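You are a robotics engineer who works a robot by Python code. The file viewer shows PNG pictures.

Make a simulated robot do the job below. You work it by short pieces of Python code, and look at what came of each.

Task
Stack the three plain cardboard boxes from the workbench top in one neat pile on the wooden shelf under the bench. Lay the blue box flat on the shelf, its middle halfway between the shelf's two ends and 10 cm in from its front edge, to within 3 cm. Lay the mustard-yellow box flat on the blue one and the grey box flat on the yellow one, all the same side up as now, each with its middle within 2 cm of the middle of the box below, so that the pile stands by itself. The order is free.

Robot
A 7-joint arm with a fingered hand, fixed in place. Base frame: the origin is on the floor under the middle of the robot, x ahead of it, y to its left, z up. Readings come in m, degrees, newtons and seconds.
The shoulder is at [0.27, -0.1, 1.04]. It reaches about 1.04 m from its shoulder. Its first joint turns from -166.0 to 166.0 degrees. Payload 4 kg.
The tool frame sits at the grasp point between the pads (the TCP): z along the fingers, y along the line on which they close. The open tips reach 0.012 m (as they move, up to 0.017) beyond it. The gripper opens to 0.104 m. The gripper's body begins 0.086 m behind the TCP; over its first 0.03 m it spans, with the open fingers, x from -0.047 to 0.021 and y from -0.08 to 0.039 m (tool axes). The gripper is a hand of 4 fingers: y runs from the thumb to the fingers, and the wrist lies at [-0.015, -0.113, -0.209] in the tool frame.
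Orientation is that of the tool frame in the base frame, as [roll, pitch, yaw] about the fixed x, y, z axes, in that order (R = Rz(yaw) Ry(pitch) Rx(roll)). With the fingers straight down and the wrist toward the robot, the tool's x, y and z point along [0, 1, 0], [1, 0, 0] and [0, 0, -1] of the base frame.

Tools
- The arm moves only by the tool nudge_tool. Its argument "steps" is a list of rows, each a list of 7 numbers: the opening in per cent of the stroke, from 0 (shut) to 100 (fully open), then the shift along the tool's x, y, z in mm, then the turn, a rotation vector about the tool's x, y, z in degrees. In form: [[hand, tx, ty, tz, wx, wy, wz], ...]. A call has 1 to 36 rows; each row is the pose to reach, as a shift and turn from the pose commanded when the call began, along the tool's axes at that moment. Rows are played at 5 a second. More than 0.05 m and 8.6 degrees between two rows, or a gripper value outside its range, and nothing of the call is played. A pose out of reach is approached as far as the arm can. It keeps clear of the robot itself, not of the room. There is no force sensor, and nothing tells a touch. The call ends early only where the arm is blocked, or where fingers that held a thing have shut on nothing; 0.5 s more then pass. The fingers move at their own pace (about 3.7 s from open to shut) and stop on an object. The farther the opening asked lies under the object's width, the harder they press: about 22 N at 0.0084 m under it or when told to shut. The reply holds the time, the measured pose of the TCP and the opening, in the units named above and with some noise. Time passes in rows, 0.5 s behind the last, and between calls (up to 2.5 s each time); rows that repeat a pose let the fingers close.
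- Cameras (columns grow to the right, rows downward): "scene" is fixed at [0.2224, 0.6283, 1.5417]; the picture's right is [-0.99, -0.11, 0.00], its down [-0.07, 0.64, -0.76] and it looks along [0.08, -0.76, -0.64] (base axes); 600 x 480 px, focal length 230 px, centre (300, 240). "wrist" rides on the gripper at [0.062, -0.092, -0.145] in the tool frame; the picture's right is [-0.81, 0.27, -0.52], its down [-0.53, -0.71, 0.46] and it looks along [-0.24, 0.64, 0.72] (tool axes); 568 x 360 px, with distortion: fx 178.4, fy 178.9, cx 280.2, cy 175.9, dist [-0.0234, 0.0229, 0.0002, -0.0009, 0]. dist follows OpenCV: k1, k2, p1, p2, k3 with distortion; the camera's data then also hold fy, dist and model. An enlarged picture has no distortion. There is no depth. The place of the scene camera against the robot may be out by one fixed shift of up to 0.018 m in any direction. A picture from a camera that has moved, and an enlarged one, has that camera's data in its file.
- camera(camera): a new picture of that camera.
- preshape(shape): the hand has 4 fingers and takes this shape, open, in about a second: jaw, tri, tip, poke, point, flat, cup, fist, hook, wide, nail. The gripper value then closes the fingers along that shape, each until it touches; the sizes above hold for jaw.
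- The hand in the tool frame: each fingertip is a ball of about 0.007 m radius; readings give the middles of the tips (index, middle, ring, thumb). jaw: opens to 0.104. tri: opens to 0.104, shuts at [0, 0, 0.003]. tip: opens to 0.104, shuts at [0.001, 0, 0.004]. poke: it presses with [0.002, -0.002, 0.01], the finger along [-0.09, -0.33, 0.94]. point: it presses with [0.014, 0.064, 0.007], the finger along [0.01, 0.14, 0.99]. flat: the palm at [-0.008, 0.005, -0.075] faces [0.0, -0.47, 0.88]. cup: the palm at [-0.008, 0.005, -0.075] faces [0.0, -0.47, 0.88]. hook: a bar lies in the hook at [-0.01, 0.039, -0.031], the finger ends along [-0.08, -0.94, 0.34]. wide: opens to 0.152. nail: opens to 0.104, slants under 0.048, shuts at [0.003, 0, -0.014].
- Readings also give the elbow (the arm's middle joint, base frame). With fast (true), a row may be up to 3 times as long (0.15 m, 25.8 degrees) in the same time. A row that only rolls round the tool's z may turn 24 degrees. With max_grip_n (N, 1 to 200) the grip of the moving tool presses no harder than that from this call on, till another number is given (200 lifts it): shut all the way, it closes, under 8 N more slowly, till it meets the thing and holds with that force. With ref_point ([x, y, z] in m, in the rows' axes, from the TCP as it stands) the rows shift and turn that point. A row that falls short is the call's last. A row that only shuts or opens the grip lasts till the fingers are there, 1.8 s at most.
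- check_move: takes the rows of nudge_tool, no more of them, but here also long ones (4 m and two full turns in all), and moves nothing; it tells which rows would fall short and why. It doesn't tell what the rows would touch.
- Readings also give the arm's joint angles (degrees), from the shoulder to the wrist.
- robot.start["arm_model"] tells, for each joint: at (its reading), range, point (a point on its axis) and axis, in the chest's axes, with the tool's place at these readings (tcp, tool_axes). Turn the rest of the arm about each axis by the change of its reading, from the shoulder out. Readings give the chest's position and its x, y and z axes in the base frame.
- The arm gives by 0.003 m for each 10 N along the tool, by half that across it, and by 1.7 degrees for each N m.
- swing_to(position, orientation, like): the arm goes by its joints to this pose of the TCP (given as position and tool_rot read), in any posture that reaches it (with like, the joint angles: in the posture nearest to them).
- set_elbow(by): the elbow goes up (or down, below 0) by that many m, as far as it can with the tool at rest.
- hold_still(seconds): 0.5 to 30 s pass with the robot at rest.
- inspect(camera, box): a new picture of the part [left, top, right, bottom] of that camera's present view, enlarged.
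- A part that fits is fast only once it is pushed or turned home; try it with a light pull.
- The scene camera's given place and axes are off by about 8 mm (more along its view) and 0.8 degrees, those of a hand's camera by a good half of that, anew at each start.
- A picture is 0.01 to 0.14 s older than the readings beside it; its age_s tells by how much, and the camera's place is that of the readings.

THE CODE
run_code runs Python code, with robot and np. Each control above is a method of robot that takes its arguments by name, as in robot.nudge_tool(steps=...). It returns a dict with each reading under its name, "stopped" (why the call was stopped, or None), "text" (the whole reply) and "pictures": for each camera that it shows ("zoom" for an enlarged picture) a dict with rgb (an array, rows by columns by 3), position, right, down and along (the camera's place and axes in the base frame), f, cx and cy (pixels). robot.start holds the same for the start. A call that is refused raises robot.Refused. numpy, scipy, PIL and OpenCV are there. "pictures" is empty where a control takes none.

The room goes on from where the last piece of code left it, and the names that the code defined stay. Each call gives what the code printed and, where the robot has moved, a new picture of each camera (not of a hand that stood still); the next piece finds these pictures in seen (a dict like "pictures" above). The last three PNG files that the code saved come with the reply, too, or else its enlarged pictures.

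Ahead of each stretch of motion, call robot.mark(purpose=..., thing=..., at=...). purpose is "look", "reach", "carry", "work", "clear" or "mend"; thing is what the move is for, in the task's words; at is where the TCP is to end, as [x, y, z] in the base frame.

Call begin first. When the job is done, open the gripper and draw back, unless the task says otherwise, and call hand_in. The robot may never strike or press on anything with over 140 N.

Request:
begin()

```text
The code runs in /workdir/runs/start0.
clock: 0.0
position: [0.4768, 0.0926, 1.1813]
tool_rot: [-179.8, -0.1, 90.0]
finger_gap: 0.1038
shape: jaw
fingertips: [[0.0063, 0.0587, 0.0032], [-0.0109, 0.059, 0.0036], [-0.0279, 0.059, 0.0005], [0.0, -0.0587, 0.0016]]
joint angles: [-5.4, -38.8, 29.1, 131.3, -2.5, 52.0, 35.0]
elbow: [0.0321, -0.102, 1.3912]
chest position: [0.2717, 0.0, 1.0393]
chest axes: [[1.0, -0.0004, -0.0011], [0.0004, 1.0, 0.0005], [0.0011, -0.0005, 1.0]]
at 0 s; pictures: scene, wrist
```

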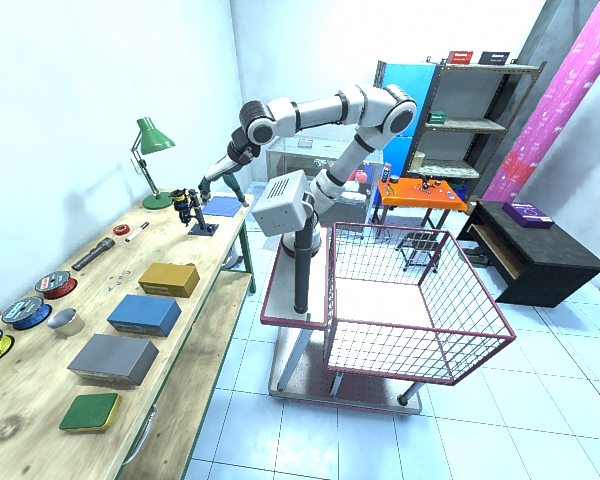

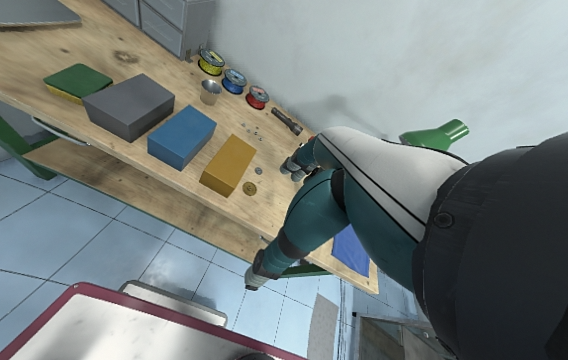

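```python
import pprint
print(robot.start.keys())
pprint.pprint(robot.start['arm_model'])
for k,v in robot.start['pictures'].items():
    print(k,{a:b for a,b in v.items() if a!='rgb'})
from PIL import Image
def save(p,n,s=1):
    im=Image.fromarray(p['rgb']); im.resize((int(im.width*s),int(im.height*s)),Image.LANCZOS).save(n)
S0=robot.start['pictures']['scene'];W0=robot.start['pictures']['wrist']
save(S0,'s0.png',2.5);save(W0,'w0.png',2.5)
r=robot.inspect(camera='scene',box=[40,240,240,400])
print(r['text'])
Z1=r['pictures']['zoom']; print({a:b for a,b in Z1.items() if a!='rgb'},Z1['rgb'].shape); save(Z1,'z1.png')
```

```text
dict_keys(['stopped', 'text', 'clock', 'position', 'tool_rot', 'finger_gap', 'shape', 'fingertips', 'joint angles', 'elbow', 'chest position', 'chest axes', 'pictures', 'arm_model'])
{'at': [-5.41, -38.75, 29.08, 131.28, -2.47, 51.97, 34.95],
 'axis': [[0.0011, -0.0005, -1.0],
          [-0.0944, 0.9955, -0.0006],
          [-0.624, -0.0587, 0.7792],
          [-0.4595, 0.8341, -0.3052],
          [0.8867, 0.4509, -0.1026],
          [-0.4568, 0.8197, -0.3456],
          [0.6028, -0.0005, -0.7979]],
 'point': [[-0.001, -0.0995, -0.143],
           [-0.0011, -0.0995, 0.001],
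           [-0.0805, -0.1069, 0.1001],
           [-0.2404, -0.1024, 0.3533],
           [-0.1358, -0.0354, 0.3789],
           [0.0909, 0.0799, 0.3527],
           [0.1331, 0.0798, 0.2968]],
 'range': [[-164.0, 164.0],
           [-84.0, 118.0],
           [-147.0, 147.0],
           [2.0, 147.0],
           [-164.0, 164.0],
           [-115.0, 115.0],
           [-172.0, 172.0]],
 'slides': [False, False, False, False, False, False, False],
 'tcp': [0.2046, 0.0948, 0.1436],
 'tool_axes': [[0.0004, 1.0, -0.0004],
               [1.0, -0.0004, 0.0012],
               [0.0012, -0.0004, -1.0]]}
scene {'position': array([0.2224, 0.6283, 1.5417]), 'right': array([-0.994 , -0.1093,  0.    ]), 'down': array([-0.0704,  0.6404, -0.7648]), 'along': array([ 0.0836, -0.7602, -0.6443]), 'f': 229.5, 'cx': 300.0, 'cy': 240.0, 'age_s': 0.11}
wrist {'position': array([0.3855, 0.1567, 1.3256]), 'right': array([ 0.275 , -0.8108,  0.5166]), 'down': array([-0.7143, -0.532 , -0.4548]), 'along': array([ 0.6435, -0.2441, -0.7255]), 'f': 178.4, 'cx': 280.2, 'cy': 175.9, 'fy': 178.9, 'dist': array([-0.0234,  0.0229,  0.0002, -0.0009,  0.    ]), 'model': 'radial', 'age_s': 0.114}
3.00 times; it has an f, cx and cy of its own
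{'position': array([0.2224, 0.6283, 1.5417]), 'right': array([-0.994 , -0.1093,  0.    ]), 'down': array([-0.0704,  0.6404, -0.7648]), 'along': array([ 0.0836, -0.7602, -0.6443]), 'f': 688.5, 'cx': 780.0, 'cy': 0.0, 'age_s': 0.11} (480, 600, 3)
at 0 s; pictures: s0.png, w0.png, z1.png
```

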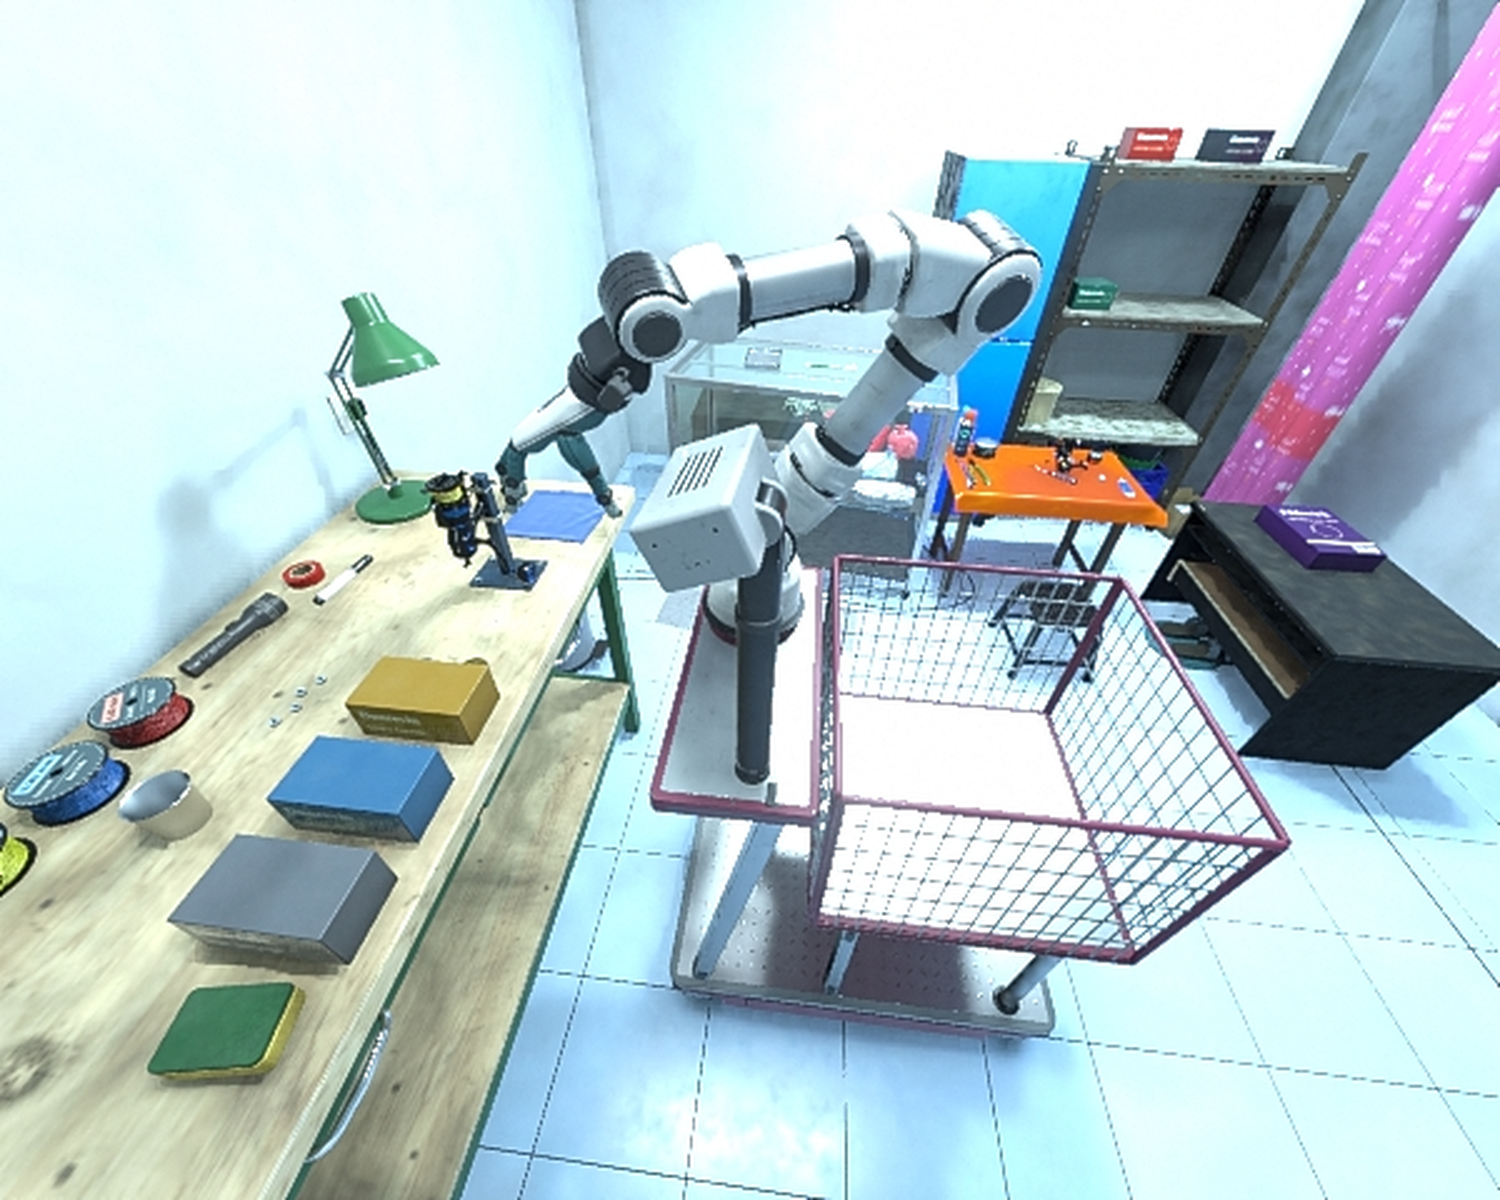

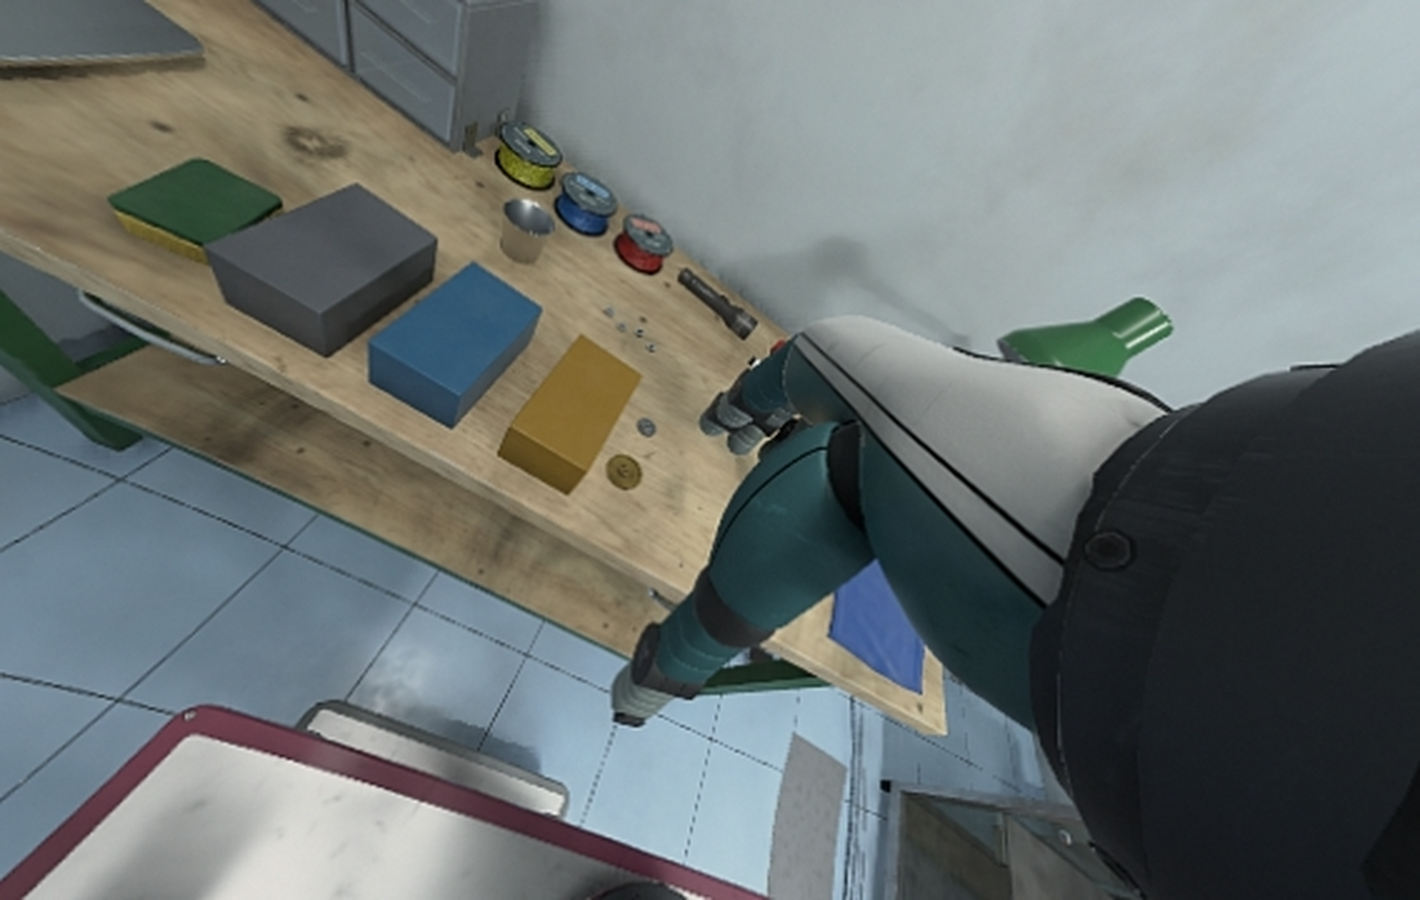

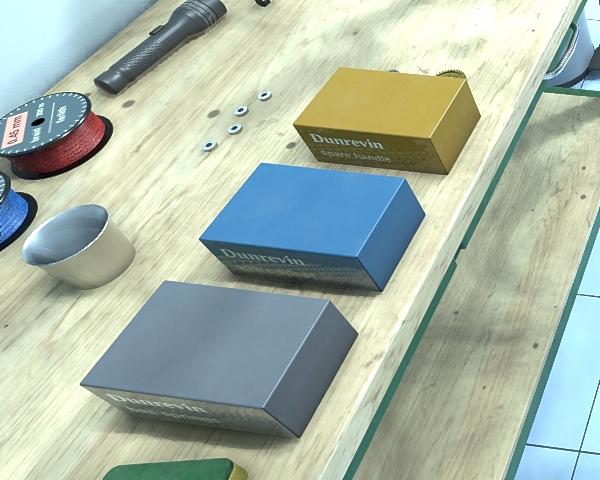

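```python
def zoom(cam,box,name,s=1):
    r=robot.inspect(camera=cam,box=box); z=r['pictures']['zoom']
    print(name,z['rgb'].shape,{a:b for a,b in z.items() if a!='rgb'}); save(z,name,s); return z
ZW1=zoom('wrist',[70,60,270,210],'zw1.png',2)
ZW2=zoom('wrist',[0,90,150,210],'zw2.png',2)
ZW3=zoom('wrist',[220,210,400,320],'zw3.png',2)
```

```text
zw1.png (357, 568, 3) {'position': array([0.3855, 0.1567, 1.3256]), 'right': array([ 0.275 , -0.8108,  0.5166]), 'down': array([-0.7143, -0.532 , -0.4548]), 'along': array([ 0.6435, -0.2441, -0.7255]), 'f': 424.0, 'cx': 542.1, 'cy': 276.2, 'age_s': 0.114}
zw2.png (357, 568, 3) {'position': array([0.3855, 0.1567, 1.3256]), 'right': array([ 0.275 , -0.8108,  0.5166]), 'down': array([-0.7143, -0.532 , -0.4548]), 'along': array([ 0.6435, -0.2441, -0.7255]), 'f': 530.7, 'cx': 870.0, 'cy': 255.8, 'age_s': 0.114}
zw3.png (357, 568, 3) {'position': array([0.3855, 0.1567, 1.3256]), 'right': array([ 0.275 , -0.8108,  0.5166]), 'down': array([-0.7143, -0.532 , -0.4548]), 'along': array([ 0.6435, -0.2441, -0.7255]), 'f': 559.2, 'cx': 189.4, 'cy': -101.0, 'age_s': 0.114}
at 0 s; pictures: zw1.png, zw2.png, zw3.png
```

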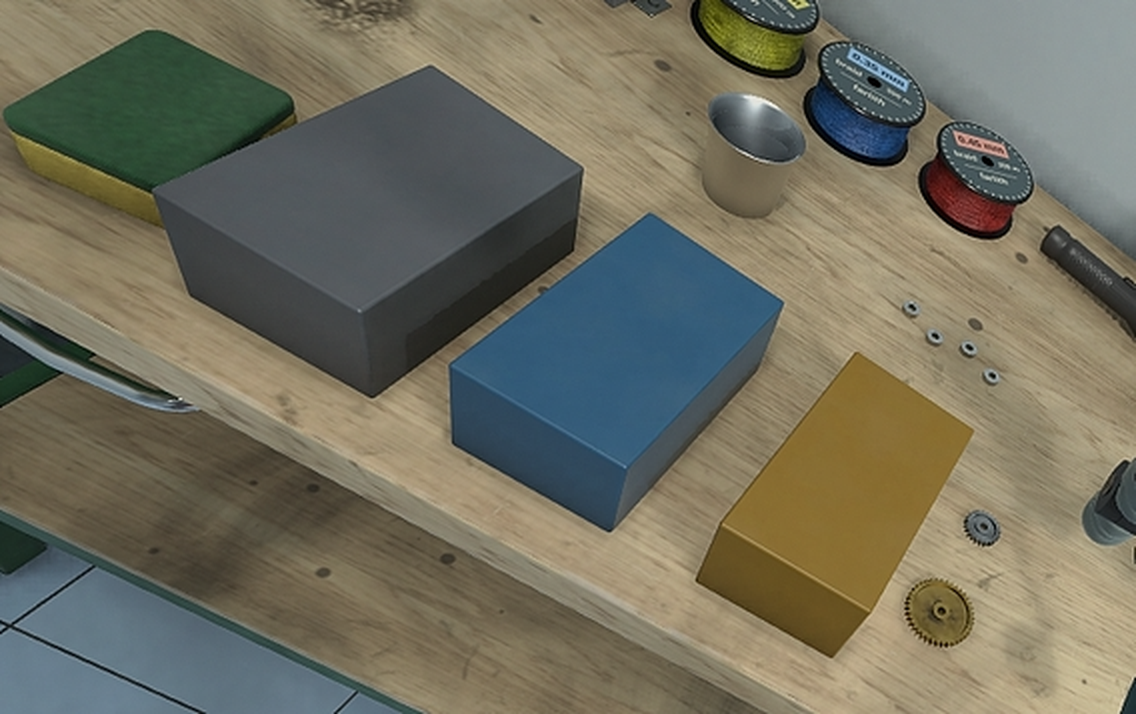

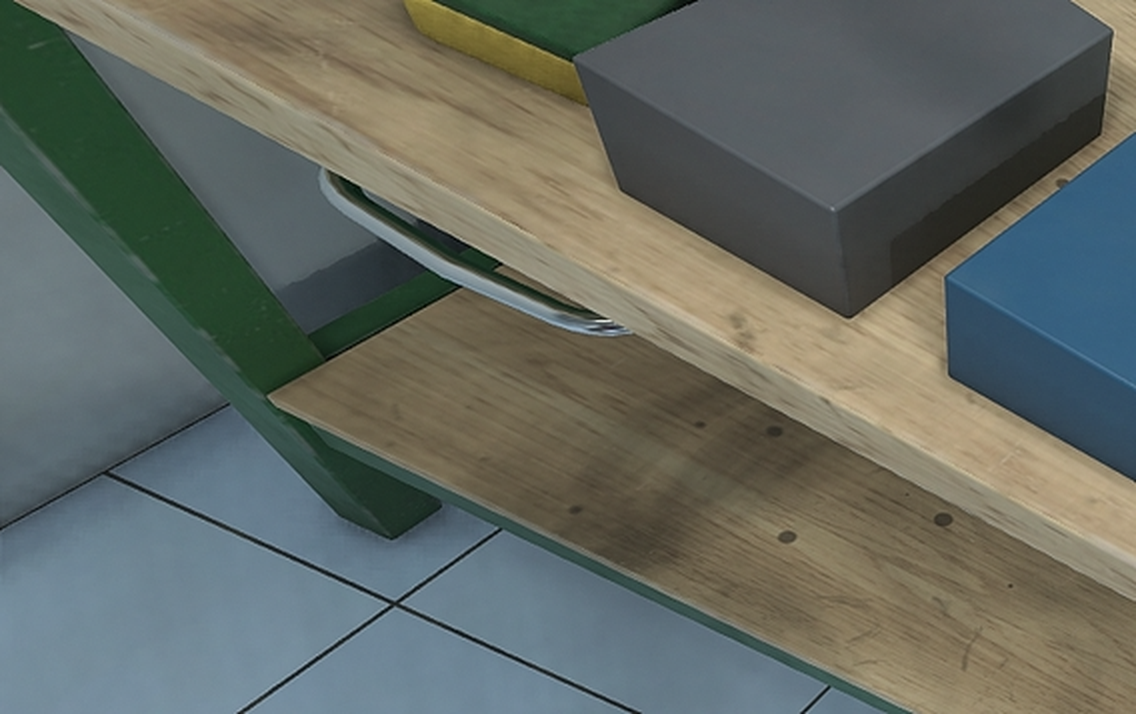

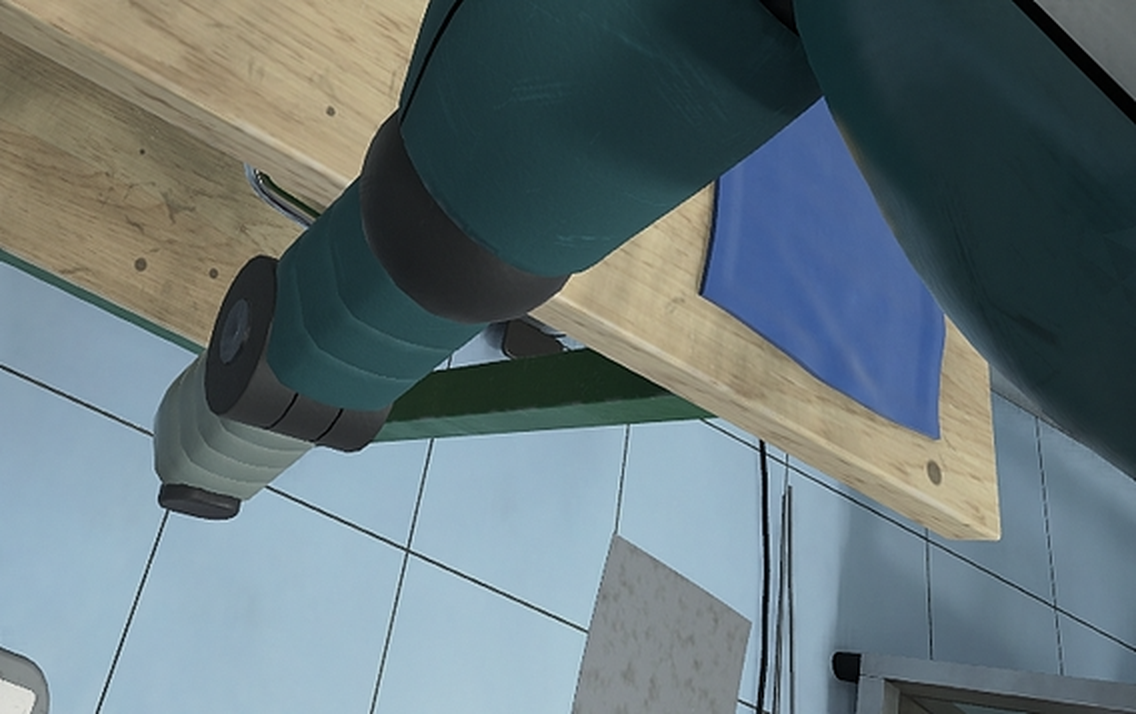

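```python
ZS1=zoom('scene',[60,255,210,390],'zs1.png',2)
ZS2=zoom('scene',[170,185,320,305],'zs2.png',2)
ZS3=zoom('scene',[90,320,290,480],'zs3.png',2)
```

```text
zs1.png (480, 600, 3) {'position': array([0.2224, 0.6283, 1.5417]), 'right': array([-0.994 , -0.1093,  0.    ]), 'down': array([-0.0704,  0.6404, -0.7648]), 'along': array([ 0.0836, -0.7602, -0.6443]), 'f': 816.0, 'cx': 886.7, 'cy': -53.3, 'age_s': 0.11}
zs2.png (480, 600, 3) {'position': array([0.2224, 0.6283, 1.5417]), 'right': array([-0.994 , -0.1093,  0.    ]), 'down': array([-0.0704,  0.6404, -0.7648]), 'along': array([ 0.0836, -0.7602, -0.6443]), 'f': 918.0, 'cx': 520.0, 'cy': 220.0, 'age_s': 0.11}
zs3.png (480, 600, 3) {'position': array([0.2224, 0.6283, 1.5417]), 'right': array([-0.994 , -0.1093,  0.    ]), 'down': array([-0.0704,  0.6404, -0.7648]), 'along': array([ 0.0836, -0.7602, -0.6443]), 'f': 688.5, 'cx': 630.0, 'cy': -240.0, 'age_s': 0.11}
at 0 s; pictures: zs1.png, zs2.png, zs3.png
```

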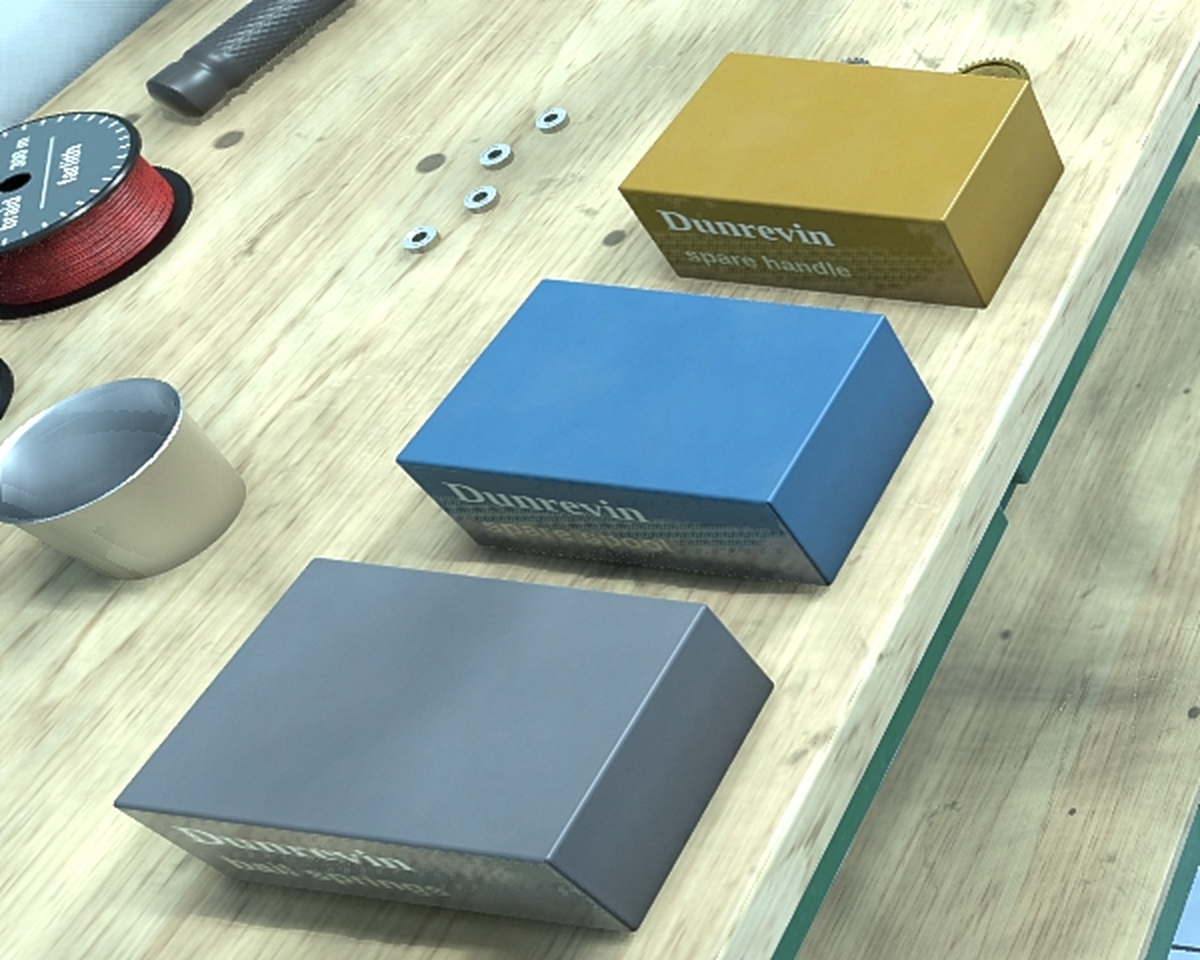

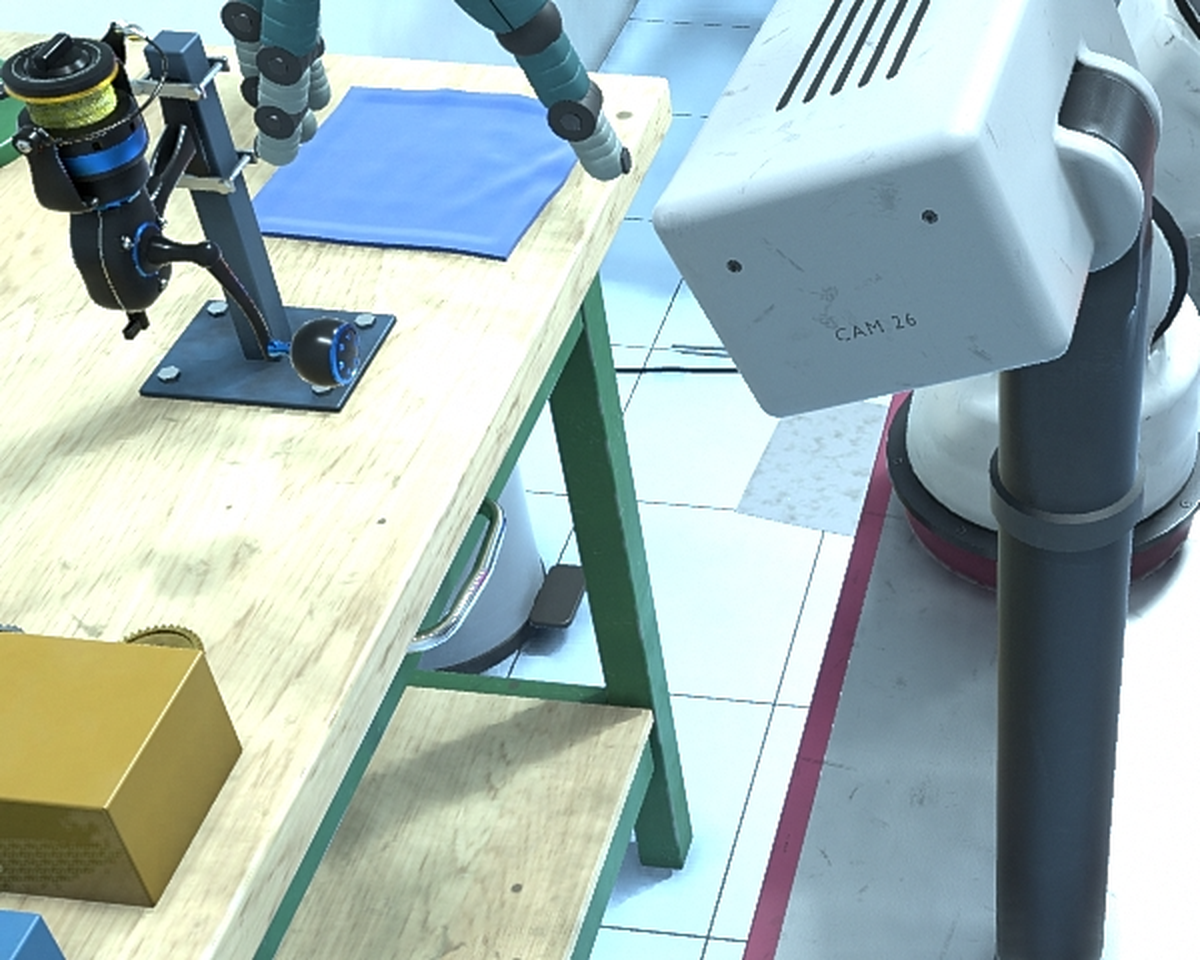

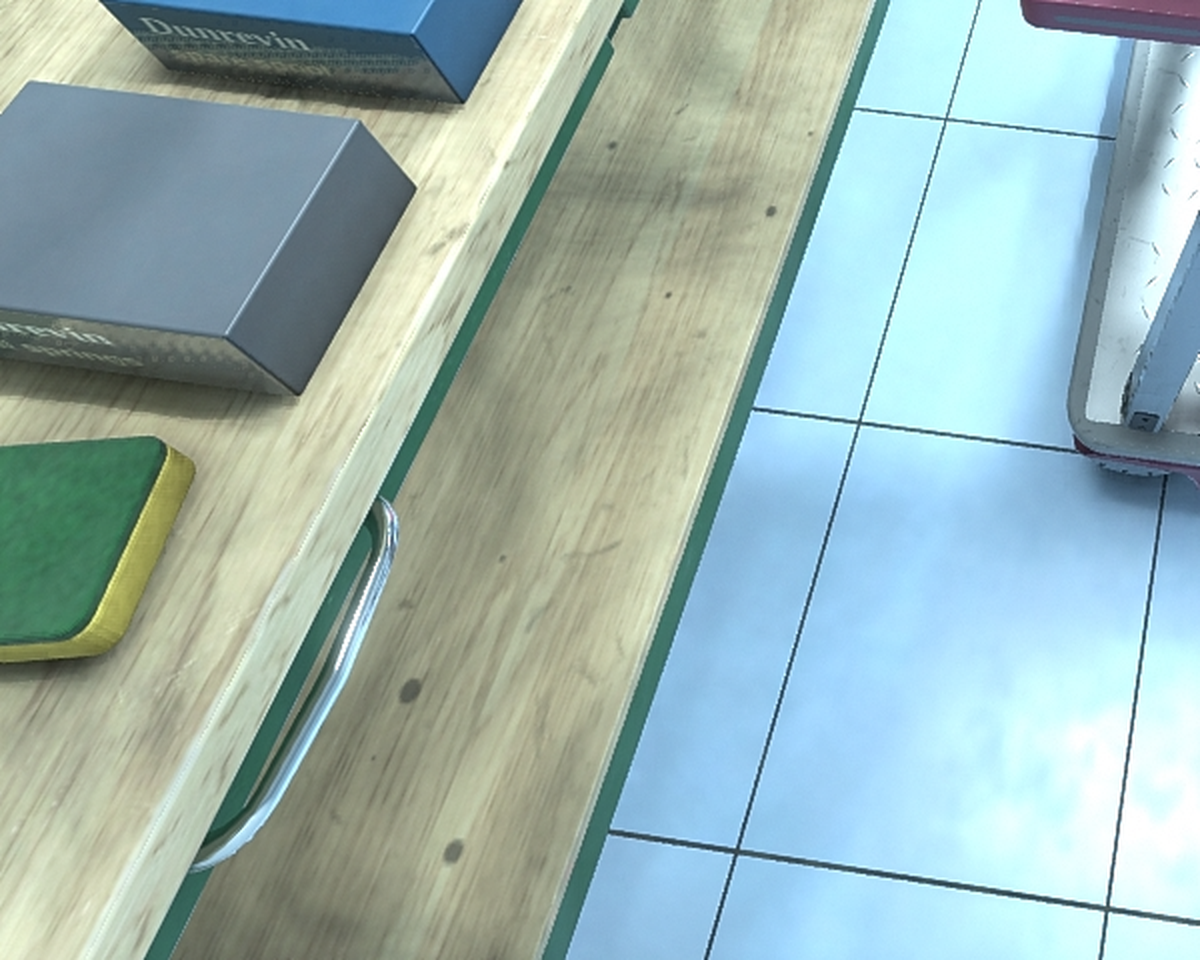

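```python
import cv2
from scipy.spatial.transform import Rotation as Rot, Slerp
from scipy.optimize import least_squares
np.set_printoptions(precision=4,suppress=True,linewidth=160)
def camR(p):
    M=np.array([p['right'],p['down'],p['along']]).T
    u,s,vt=np.linalg.svd(M); return u@vt
def norm(p,uv,s=1):
    u,v=np.array(uv,float)/s
    if 'dist' in p and p['dist'] is not None:
        K=np.array([[p['f'],0,p['cx']],[0,p['fy'],p['cy']],[0,0,1]])
        q=cv2.undistortPointsIter(np.array([[[u,v]]]),K,np.array(p['dist']),None,None,(3,100,1e-9))[0,0]
        return np.array([q[0],q[1],1])
    return np.array([(u-p['cx'])/p['f'],(v-p['cy'])/p['f'],1])
def ray0(p,uv,s=1):
    d=camR(p)@norm(p,uv,s); return np.array(p['position']),d/np.linalg.norm(d)
def tri(rays):
    A=np.zeros((3,3));b=np.zeros(3)
    for o,d in rays:
        M=np.eye(3)-np.outer(d,d);A+=M;b+=M@o
    x=np.linalg.solve(A,b)
    return x,[round(float(np.linalg.norm(np.cross(x-o,d))),4) for o,d in rays]
OBS=[] # name, cam, pic, uv, s
def add(cam,pic,s,d):
    for k,v in d.items(): OBS.append((k,cam,pic,v,s))
add('s',ZS1,2,{'y_tFR':(730,53),'y_tNR':(1029,79),'y_tNL':(944,221),'y_tFL':(619,188),'y_bNL':(986,307),'y_bNR':(1064,167),'y_bFL':(678,276),
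'b_tFR':(545,280),'b_tNR':(883,315),'b_tNL':(771,502),'b_tFL':(397,460),'b_bNL':(829,585),'b_bNR':(933,402),'b_bFL':(478,545),
'g_tFR':(316,558),'g_tNR':(706,604),'g_tNL':(549,862),'g_tFL':(114,804),'g_bNL':(635,931),'g_bNR':(774,685),'g_bFL':(226,876),
'n1':(421,236),'n2':(481,197),'n3':(496,154),'n4':(552,118)})
add('w',ZW1,2,{'g_tFL':(431,65),'g_tFR':(583,169),'g_tNR':(361,311),'g_tNL':(153,189),'g_bNL':(190,294),'g_bNR':(372,398),'g_bFR':(574,250),
'b_tFL':(651,212),'b_tFR':(784,301),'b_tNR':(626,466),'b_tNL':(450,364),'b_bNL':(453,444),'b_bNR':(611,531),
'y_tFL':(857,352),'y_tFR':(973,431),'y_tNR':(868,611),'y_tNL':(723,523),'y_bNL':(696,580),'y_bNR':(832,657),
'n1':(911,307),'n2':(935,336),'n3':(969,348),'n4':(992,376)})
add('s',ZS3,2,{'sh1':(453,851),'sh2':(410,690),'sh3':(373,758),'sh4':(502,559),'sh5':(770,211),'fl1':(738,851),'fl2':(860,422),'fl3':(945,119)})
add('w',ZW2,2,{'sh1':(787,537),'sh2':(943,519),'sh3':(907,494),'sh4':(1010,586)})
add('w',W0,2.5,{'sh5':(482,571),'fl1':(286,547),'fl2':(411,604),'fl3':(526,655)})
add('s',ZS2,2,{'sh6':(516,887),'tk1':(624,115),'tk2':(381,521),'tcR':(667,79),'cl1':(506,260),'fl5':(775,704)})
add('w',ZW3,2,{'sh6':(140,264),'tk1':(934,472),'tk2':(331,111),'tcR':(999,539),'cl1':(701,294),'fl5':(408,551)})
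names=sorted(set(o[0] for o in OBS))
for n in names:
    rs=[ray0(o[2],o[3],o[4]) for o in OBS if o[0]==n]
    if len(rs)>1: print(n,*tri(rs))
```

```text
b_bNL [0.6269 0.3415 0.8863] [0.018, 0.018]
b_bNR [0.6257 0.2577 0.8897] [0.0174, 0.0174]
b_tFL [0.7827 0.3433 0.9468] [0.0189, 0.0189]
b_tFR [0.7819 0.2582 0.9481] [0.019, 0.019]
b_tNL [0.6269 0.3417 0.9498] [0.017, 0.017]
b_tNR [0.6263 0.2577 0.9529] [0.0173, 0.0173]
cl1 [ 0.5898 -0.1723  0.9654] [0.0156, 0.0156]
fl1 [0.6076 0.5186 0.107 ] [0.0219, 0.0219]
fl2 [0.5971 0.2479 0.1537] [0.0211, 0.0211]
fl3 [ 0.5967 -0.0202  0.1683] [0.0207, 0.0207]
fl5 [ 0.5766 -0.4861  0.2628] [0.0158, 0.0158]
g_bNL [0.628  0.4671 0.8836] [0.0175, 0.0175]
g_bNR [0.6269 0.3818 0.8855] [0.0177, 0.0177]
g_tFL [0.7827 0.4695 0.946 ] [0.0189, 0.0189]
g_tFR [0.7824 0.3835 0.9461] [0.0195, 0.0195]
g_tNL [0.6285 0.4677 0.9466] [0.0169, 0.0169]
g_tNR [0.6279 0.3817 0.9487] [0.0172, 0.0172]
n1 [0.9145 0.2052 0.8885] [0.0216, 0.0216]
n2 [0.9041 0.1786 0.8874] [0.0215, 0.0215]
n3 [0.9156 0.1525 0.8875] [0.0219, 0.0219]
n4 [0.9036 0.1265 0.8878] [0.0218, 0.0218]
sh1 [0.7228 0.5561 0.3299] [0.0221, 0.0221]
sh2 [0.7934 0.4857 0.3325] [0.0226, 0.0226]
sh3 [0.799  0.5206 0.3293] [0.0226, 0.0226]
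sh4 [0.7691 0.4103 0.3343] [0.0226, 0.0226]
sh5 [0.6668 0.161  0.3511] [0.0208, 0.0208]
sh6 [ 0.6208 -0.0589  0.5517] [0.019, 0.019]
tcR [ 0.4979 -0.1861  1.0794] [0.0066, 0.0066]
tk1 [ 0.5231 -0.1945  1.0518] [0.0101, 0.0101]
tk2 [ 0.6074 -0.0104  0.9142] [0.0173, 0.0173]
y_bNL [0.6235 0.2091 0.8936] [0.0175, 0.0175]
y_bNR [0.6205 0.1282 0.8999] [0.0176, 0.0176]
y_tFL [0.7814 0.208  0.9486] [0.0198, 0.0198]
y_tFR [0.7797 0.1241 0.9503] [0.0203, 0.0203]
y_tNL [0.6254 0.2079 0.9537] [0.0168, 0.0168]
y_tNR [0.62   0.1283 0.9624] [0.0177, 0.0177]
at 0 s; pictures: none, as the robot has not moved
```

```python
ZS4=zoom('scene',[185,135,285,215],'zs4.png',2)
ZS5=zoom('scene',[225,70,425,230],'zs5.png',2)
ZW4=zoom('wrist',[240,125,340,190],'zw4.png',2)
def Rof(rpy): return Rot.from_euler('xyz',rpy,degrees=True).as_matrix()
def proj0(p,X,s=1):
    c=camR(p).T@(np.array(X)-p['position']); return np.array([c[0]/c[2]*p['f']+p['cx'],c[1]/c[2]*p['f']+p['cy']])*s
R0=Rof([180,0,90]);P0=np.array(robot.start['position'])
for t in robot.start['fingertips']:
    X=P0+R0@np.array(t); print(X,proj0(ZS4,X,2),proj0(ZW4,X,2),proj0(ZW3,X,2))
AM=robot.start['arm_model'];CH=np.array(robot.start['chest position'])
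for p,a in zip(AM['point'],AM['axis']):
    print(CH+p,proj0(ZS5,CH+p,2),proj0(ZS5,CH+p+0.06*np.array(a),2))
```

```text
zs4.png (480, 600, 3) {'position': array([0.2224, 0.6283, 1.5417]), 'right': array([-0.994 , -0.1093,  0.    ]), 'down': array([-0.0704,  0.6404, -0.7648]), 'along': array([ 0.0836, -0.7602, -0.6443]), 'f': 1377.0, 'cx': 690.0, 'cy': 630.0, 'age_s': 0.11}
zs5.png (480, 600, 3) {'position': array([0.2224, 0.6283, 1.5417]), 'right': array([-0.994 , -0.1093,  0.    ]), 'down': array([-0.0704,  0.6404, -0.7648]), 'along': array([ 0.0836, -0.7602, -0.6443]), 'f': 688.5, 'cx': 225.0, 'cy': 510.0, 'age_s': 0.11}
zw4.png (357, 568, 3) {'position': array([0.3855, 0.1567, 1.3256]), 'right': array([ 0.275 , -0.8108,  0.5166]), 'down': array([-0.7143, -0.532 , -0.4548]), 'along': array([ 0.6435, -0.2441, -0.7255]), 'f': 978.8, 'cx': 229.6, 'cy': 279.8, 'age_s': 0.114}
[0.5355 0.0989 1.1781] [327.4117 915.1483] [566.2972 475.6818] [ 439.9859 -249.9435]
[0.5358 0.0817 1.1777] [354.6458 878.261 ] [685.7508 557.7297] [ 508.2312 -203.0685]
[0.5358 0.0647 1.1808] [378.3958 831.1964] [818.1604 624.3943] [ 583.8783 -164.9823]
[0.4181 0.0926 1.1797] [809.8859 924.5809] [ 260.7837 1619.7568] [265.4424 403.6801]
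[ 0.2707 -0.0995  0.8963] [ 494.6338 1054.0989] [ 492.8433 1115.2117]
[ 0.2706 -0.0995  1.0403] [499.4913 885.4441] [500.7286 941.8736]
[ 0.1912 -0.1069  1.1394] [638.0597 748.2032] [711.3479 675.5572]
[ 0.0313 -0.1024  1.3926] [1034.5821  282.3557] [1111.8378  356.5378]
[ 0.1359 -0.0354  1.4182] [828.3891 245.4259] [700.3762 273.3489]
[0.3626 0.0799 1.392 ] [241.7209 373.3162] [291.1067 475.2629]
[0.4048 0.0798 1.3361] [154.0728 515.5376] [ 88.1319 622.425 ]
at 0 s; pictures: zs4.png, zs5.png, zw4.png
```

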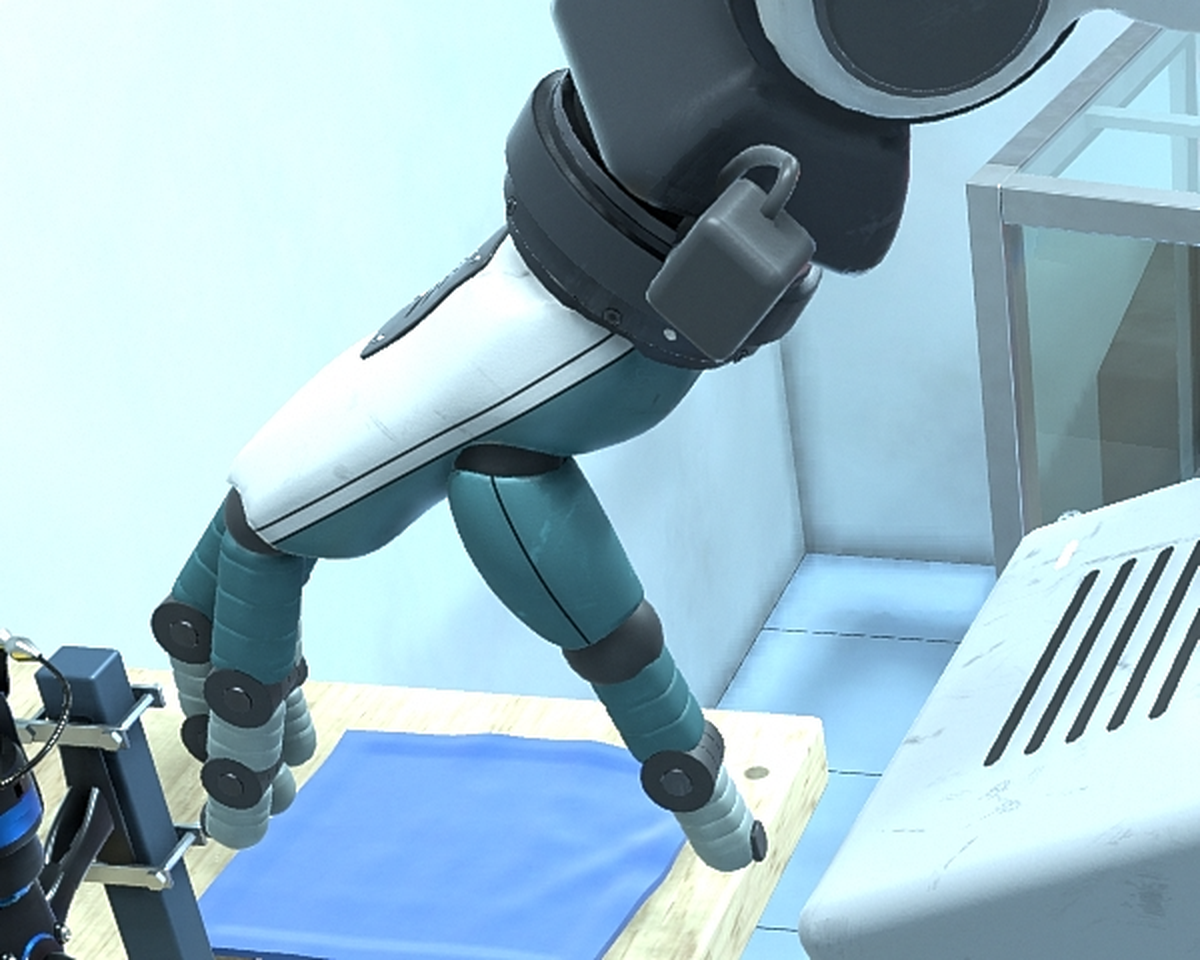

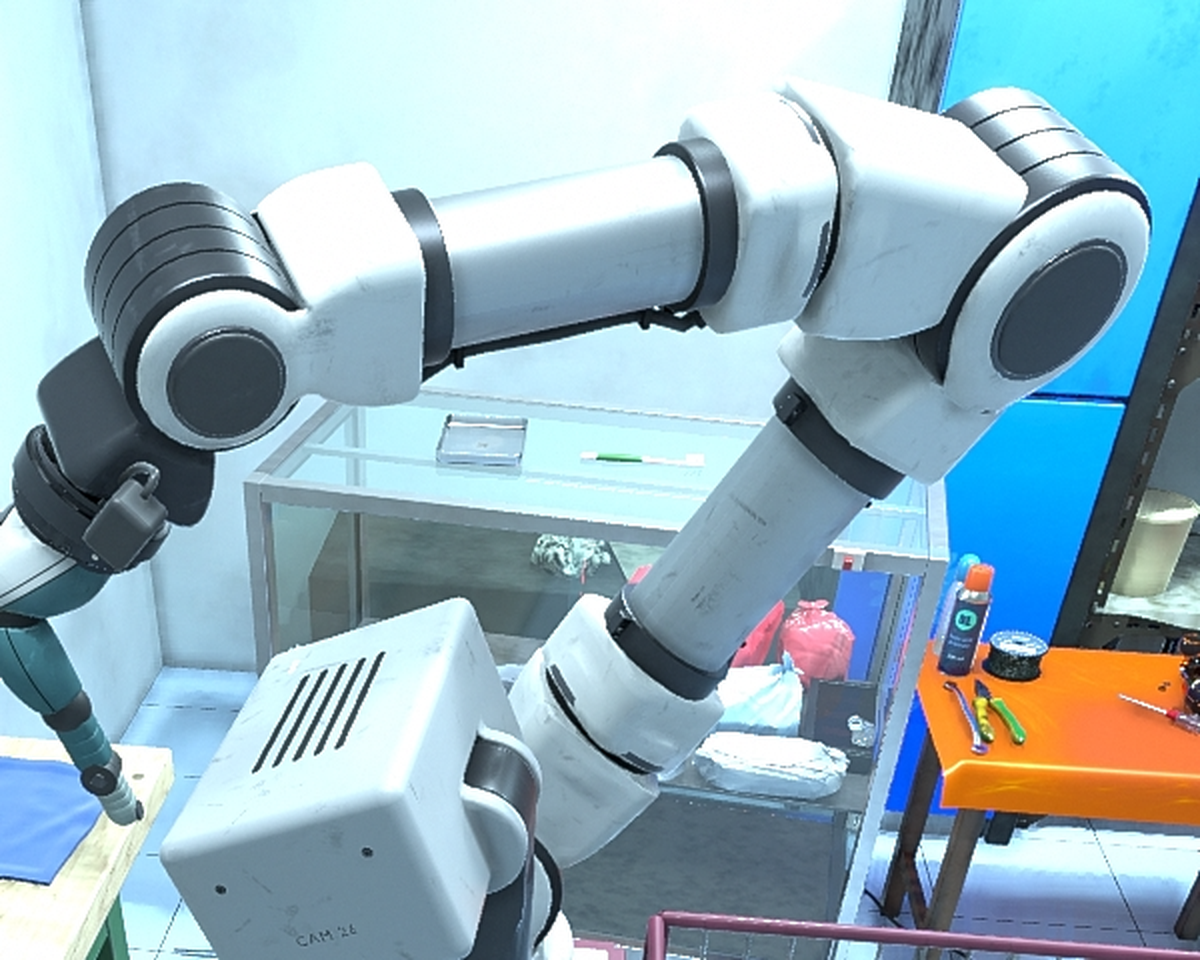

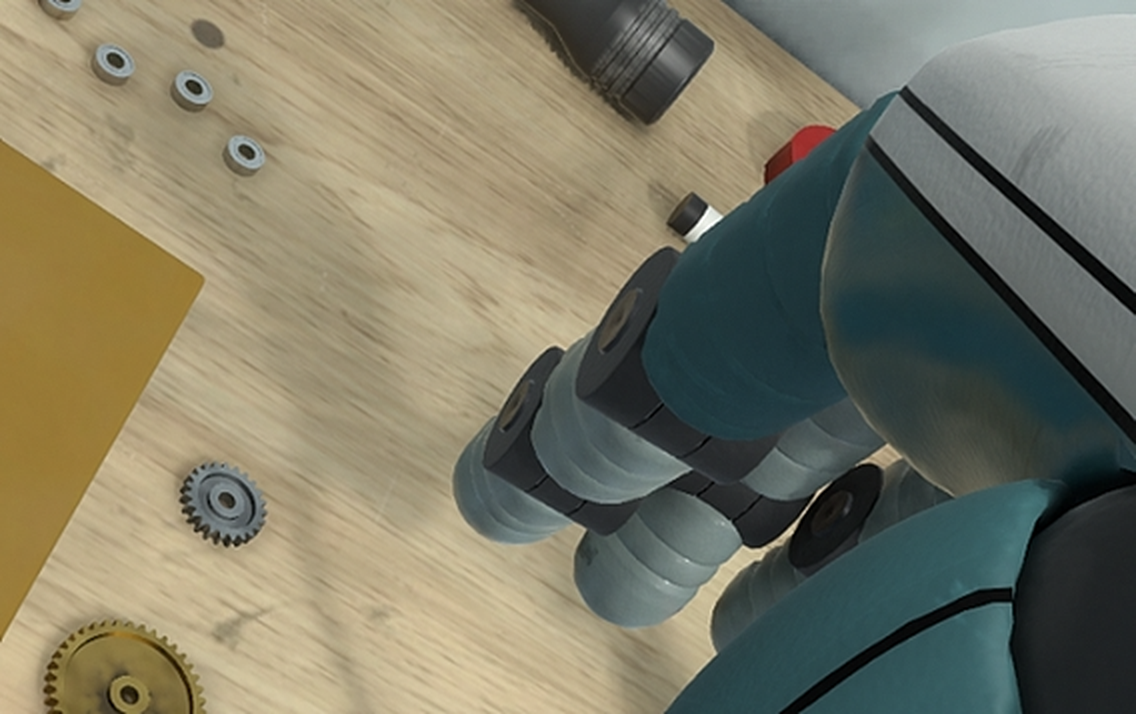

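```python
FT=[np.array(t) for t in robot.start['fingertips']]
KNOWN=[] # cam,pic,uv,s,X,sigma_m
P0=CH+np.array(AM['tcp']); print(P0, robot.start['position'], W0['position']-R0@np.array([0.062,-0.092,-0.145]))
P0=np.array(robot.start['position']);R0m=Rof(robot.start['tool_rot'])
for cam,pic,uv,i,sg in [('s',ZS4,(237,822),0,.0015),('s',ZS4,(727,843),3,.002),('s',ZS4,(268,787),1,.002),('s',ZS4,(291,741),2,.002),('w',ZW4,(513,483),0,.001),('w',ZW4,(636,567),1,.001),('w',ZW3,(208,432),3,.002)]:
    KNOWN.append((cam,pic,uv,2,P0+R0m@FT[i],sg))
add('w',ZW2,2,{'shL':(270,396),'fl0':(396,603),'flLegL':(391,540),'shLe1':(460,290),'shf1':(560,540),'shf2':(850,680)})
add('s',ZS2,2,{'shR':(653,709),'flLegR':(682,868),'shRe1':(408,686)})
def box_pt(par,zt,code):
    cx,cy,yaw,L,W,H=par
    a=(L/2 if code[1]=='F' else -L/2); b=(W/2 if code[2]=='L' else -W/2)
    c,s=np.cos(yaw),np.sin(yaw)
    return np.array([cx+c*a-s*b,cy+s*a+c*b,zt+(H if code[0]=='t' else 0)])
def campose(cam,pic,V):
    e=V['cs'] if cam=='s' else V['cw']
    R=camR(pic); o=np.array(pic['position'])+R@e[:3]; R=R@Rot.from_rotvec(e[3:]).as_matrix()
    k='pose%d'%pic.get('grp',0)
    if cam=='w' and k in V:
        o=o+V[k][:3]; R=Rot.from_rotvec(V[k][3:]).as_matrix()@R
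    return o,R
def point(n,V):
    if n[1]=='_': return box_pt(V[n[0]],V['zt'][0],n[2:])
    if n.startswith('sh'): return np.r_[V[n],V['zs']]
    if n.startswith('fl'): return np.r_[V[n],0]
    if n[0]=='t': return np.r_[V[n],V['zt']]
    return V[n]
V={'cs':np.zeros(6),'cw':np.zeros(6),'pose0':np.zeros(6),'zt':np.array([.88]),'zs':np.array([.3]),'b':np.array([.7,.3,0,.15,.085,.06]),'y':np.array([.7,.17,0,.15,.085,.06]),'g':np.array([.7,.42,0,.15,.085,.06])}
def solve(verbose=True):
    global V,SD
    for n in sorted(set(o[0] for o in OBS)):
        if n[1]=='_' or n in V: continue
        o=[q for q in OBS if q[0]==n][0]; a,d=ray0(o[2],o[3],o[4])
        z=V['zs'][0] if n.startswith('sh') else 0 if n.startswith('fl') else V['zt'][0]
        X=a+d*(z-a[2])/d[2]
        V[n]=X[:2] if (n[:2] in('sh','fl') or n[0]=='t') else X
    keys=list(V);sz=np.cumsum([0]+[len(V[k]) for k in keys])
    un=lambda x:{k:x[sz[i]:sz[i+1]] for i,k in enumerate(keys)}
    N=[norm(o[2],o[3],o[4]) for o in OBS];NK=[norm(k[1],k[2],k[3]) for k in KNOWN]
    def res(x):
        W=un(x);r=[];cache={}
        def cp(cam,pic):
            if id(pic) not in cache: cache[id(pic)]=campose(cam,pic,W)
            return cache[id(pic)]
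        for o,nn in zip(OBS,N):
            a,R=cp(o[1],o[2]);c=R.T@(point(o[0],W)-a)
            r+=list((c[:2]/c[2]-nn[:2])*o[2]['f']/0.8)
        for k,nn in zip(KNOWN,NK):
            a,R=cp(k[0],k[1]);c=R.T@(k[4]-a); r+=list((c[:2]-nn[:2]*c[2])/k[5])
        r+=list(W['cs'][:3]/.013)+list(W['cs'][3:]/np.radians(.8))+list(W['cw'][:3]/.005)+list(W['cw'][3:]/np.radians(.5))
        for k in W:
            if k.startswith('pose'): r+=list(W[k][:3]/.001)+list(W[k][3:]/np.radians(.15))
        return np.array(r)
    s=least_squares(res,np.concatenate([V[k] for k in keys]),loss='soft_l1',f_scale=2,x_scale='jac')
    V=un(s.x);SD=un(np.sqrt(np.diag(np.linalg.pinv(s.jac.T@s.jac))))
    r=res(s.x)
    if verbose:
        for i,o in enumerate(OBS):
            if np.hypot(*r[2*i:2*i+2])>2: print('res',o[0],o[1],r[2*i:2*i+2])
        print('known',r[2*len(OBS):])
solve()
for k in V: print(k,V[k],SD[k])
```

```text
[0.4763 0.0948 1.1829] [0.4768, 0.0926, 1.1813] [0.4775 0.0947 1.1806]
res g_bFL s [2.1912 0.2624]
res sh6 s [-0.5999 35.2423]
res sh6 w [12.5888  1.541 ]
known [ 0.3718  0.1119 -0.0887 -0.5427  0.0441  0.0162  0.3385 -0.001  -0.0608  0.0201 -0.2603 -0.0701  0.6245 -0.6791  0.8801  0.9784  0.06   -0.534   0.9897
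 -1.0536  0.9295 -0.1476  0.4857  0.0246  0.5615 -0.2472  0.1284 -0.1444  0.032  -0.1617 -0.0743 -0.0165]
cs [ 0.0114  0.0127  0.0008 -0.0075  0.0138 -0.0147] [0.0044 0.0024 0.0046 0.0023 0.0056 0.0049]
cw [ 0.0046 -0.0007  0.0024  0.0002  0.0049 -0.0022] [0.0014 0.0015 0.0023 0.0046 0.0043 0.0054]
pose0 [ 0.0001 -0.0001  0.     -0.0004 -0.0002 -0.    ] [0.001  0.001  0.001  0.0025 0.0025 0.0026]
zt [0.852] [0.0025]
zs [0.2492] [0.0056]
b [0.7091 0.2997 0.0045 0.1576 0.0881 0.0676] [0.0024 0.0021 0.0073 0.0011 0.0007 0.0007]
y [0.7096 0.1594 0.0043 0.1578 0.0881 0.0674] [0.002  0.0018 0.0076 0.0012 0.0008 0.0008]
g [0.7089 0.4295 0.0016 0.1583 0.0886 0.0671] [0.003  0.0027 0.0071 0.0011 0.0006 0.0007]
cl1 [ 0.6396 -0.289   0.8508] [0.0042 0.0061 0.0055]
fl0 [0.6108 0.8329] [0.0063 0.0043]
fl1 [0.6102 0.5322] [0.0047 0.0041]
fl2 [0.6107 0.2325] [0.0039 0.0039]
fl3 [ 0.6133 -0.0676] [0.0041 0.0039]
fl5 [ 0.6134 -0.6694] [0.0064 0.0043]
flLegL [0.6536 0.8785] [0.0066 0.0045]
flLegR [ 0.6583 -0.4447] [0.0055 0.0044]
n1 [0.9241 0.2006 0.8574] [0.0037 0.0032 0.0032]
n2 [0.9139 0.173  0.8557] [0.0037 0.0031 0.0033]
n3 [0.9258 0.1459 0.8559] [0.0038 0.0032 0.0034]
n4 [0.9142 0.1187 0.8555] [0.0038 0.0032 0.0034]
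sh1 [0.7326 0.5697] [0.0046 0.0039]
sh2 [0.8084 0.4949] [0.0045 0.0039]
sh3 [0.8131 0.5317] [0.0047 0.004 ]
sh4 [0.7835 0.415 ] [0.0041 0.0036]
sh5 [0.6796 0.1466] [0.0034 0.0031]
sh6 [ 0.7    -0.1807] [0.0075 0.018 ]
shL [0.655  0.8701] [0.0062 0.0056]
shLe1 [0.7873 0.871 ] [0.0065 0.0058]
shR [ 0.6562 -0.4371] [0.0051 0.0053]
shRe1 [ 0.8863 -0.436 ] [0.0057 0.0057]
shf1 [0.6532 0.6739] [0.0051 0.0045]
shf2 [0.6539 0.4542] [0.0041 0.0035]
tcR [ 0.5983 -0.5263] [0.0046 0.0052]
tk1 [ 0.6149 -0.4725] [0.0043 0.0048]
tk2 [ 0.6255 -0.0447] [0.002 0.002]
at 0 s; pictures: none, as the robot has not moved
```

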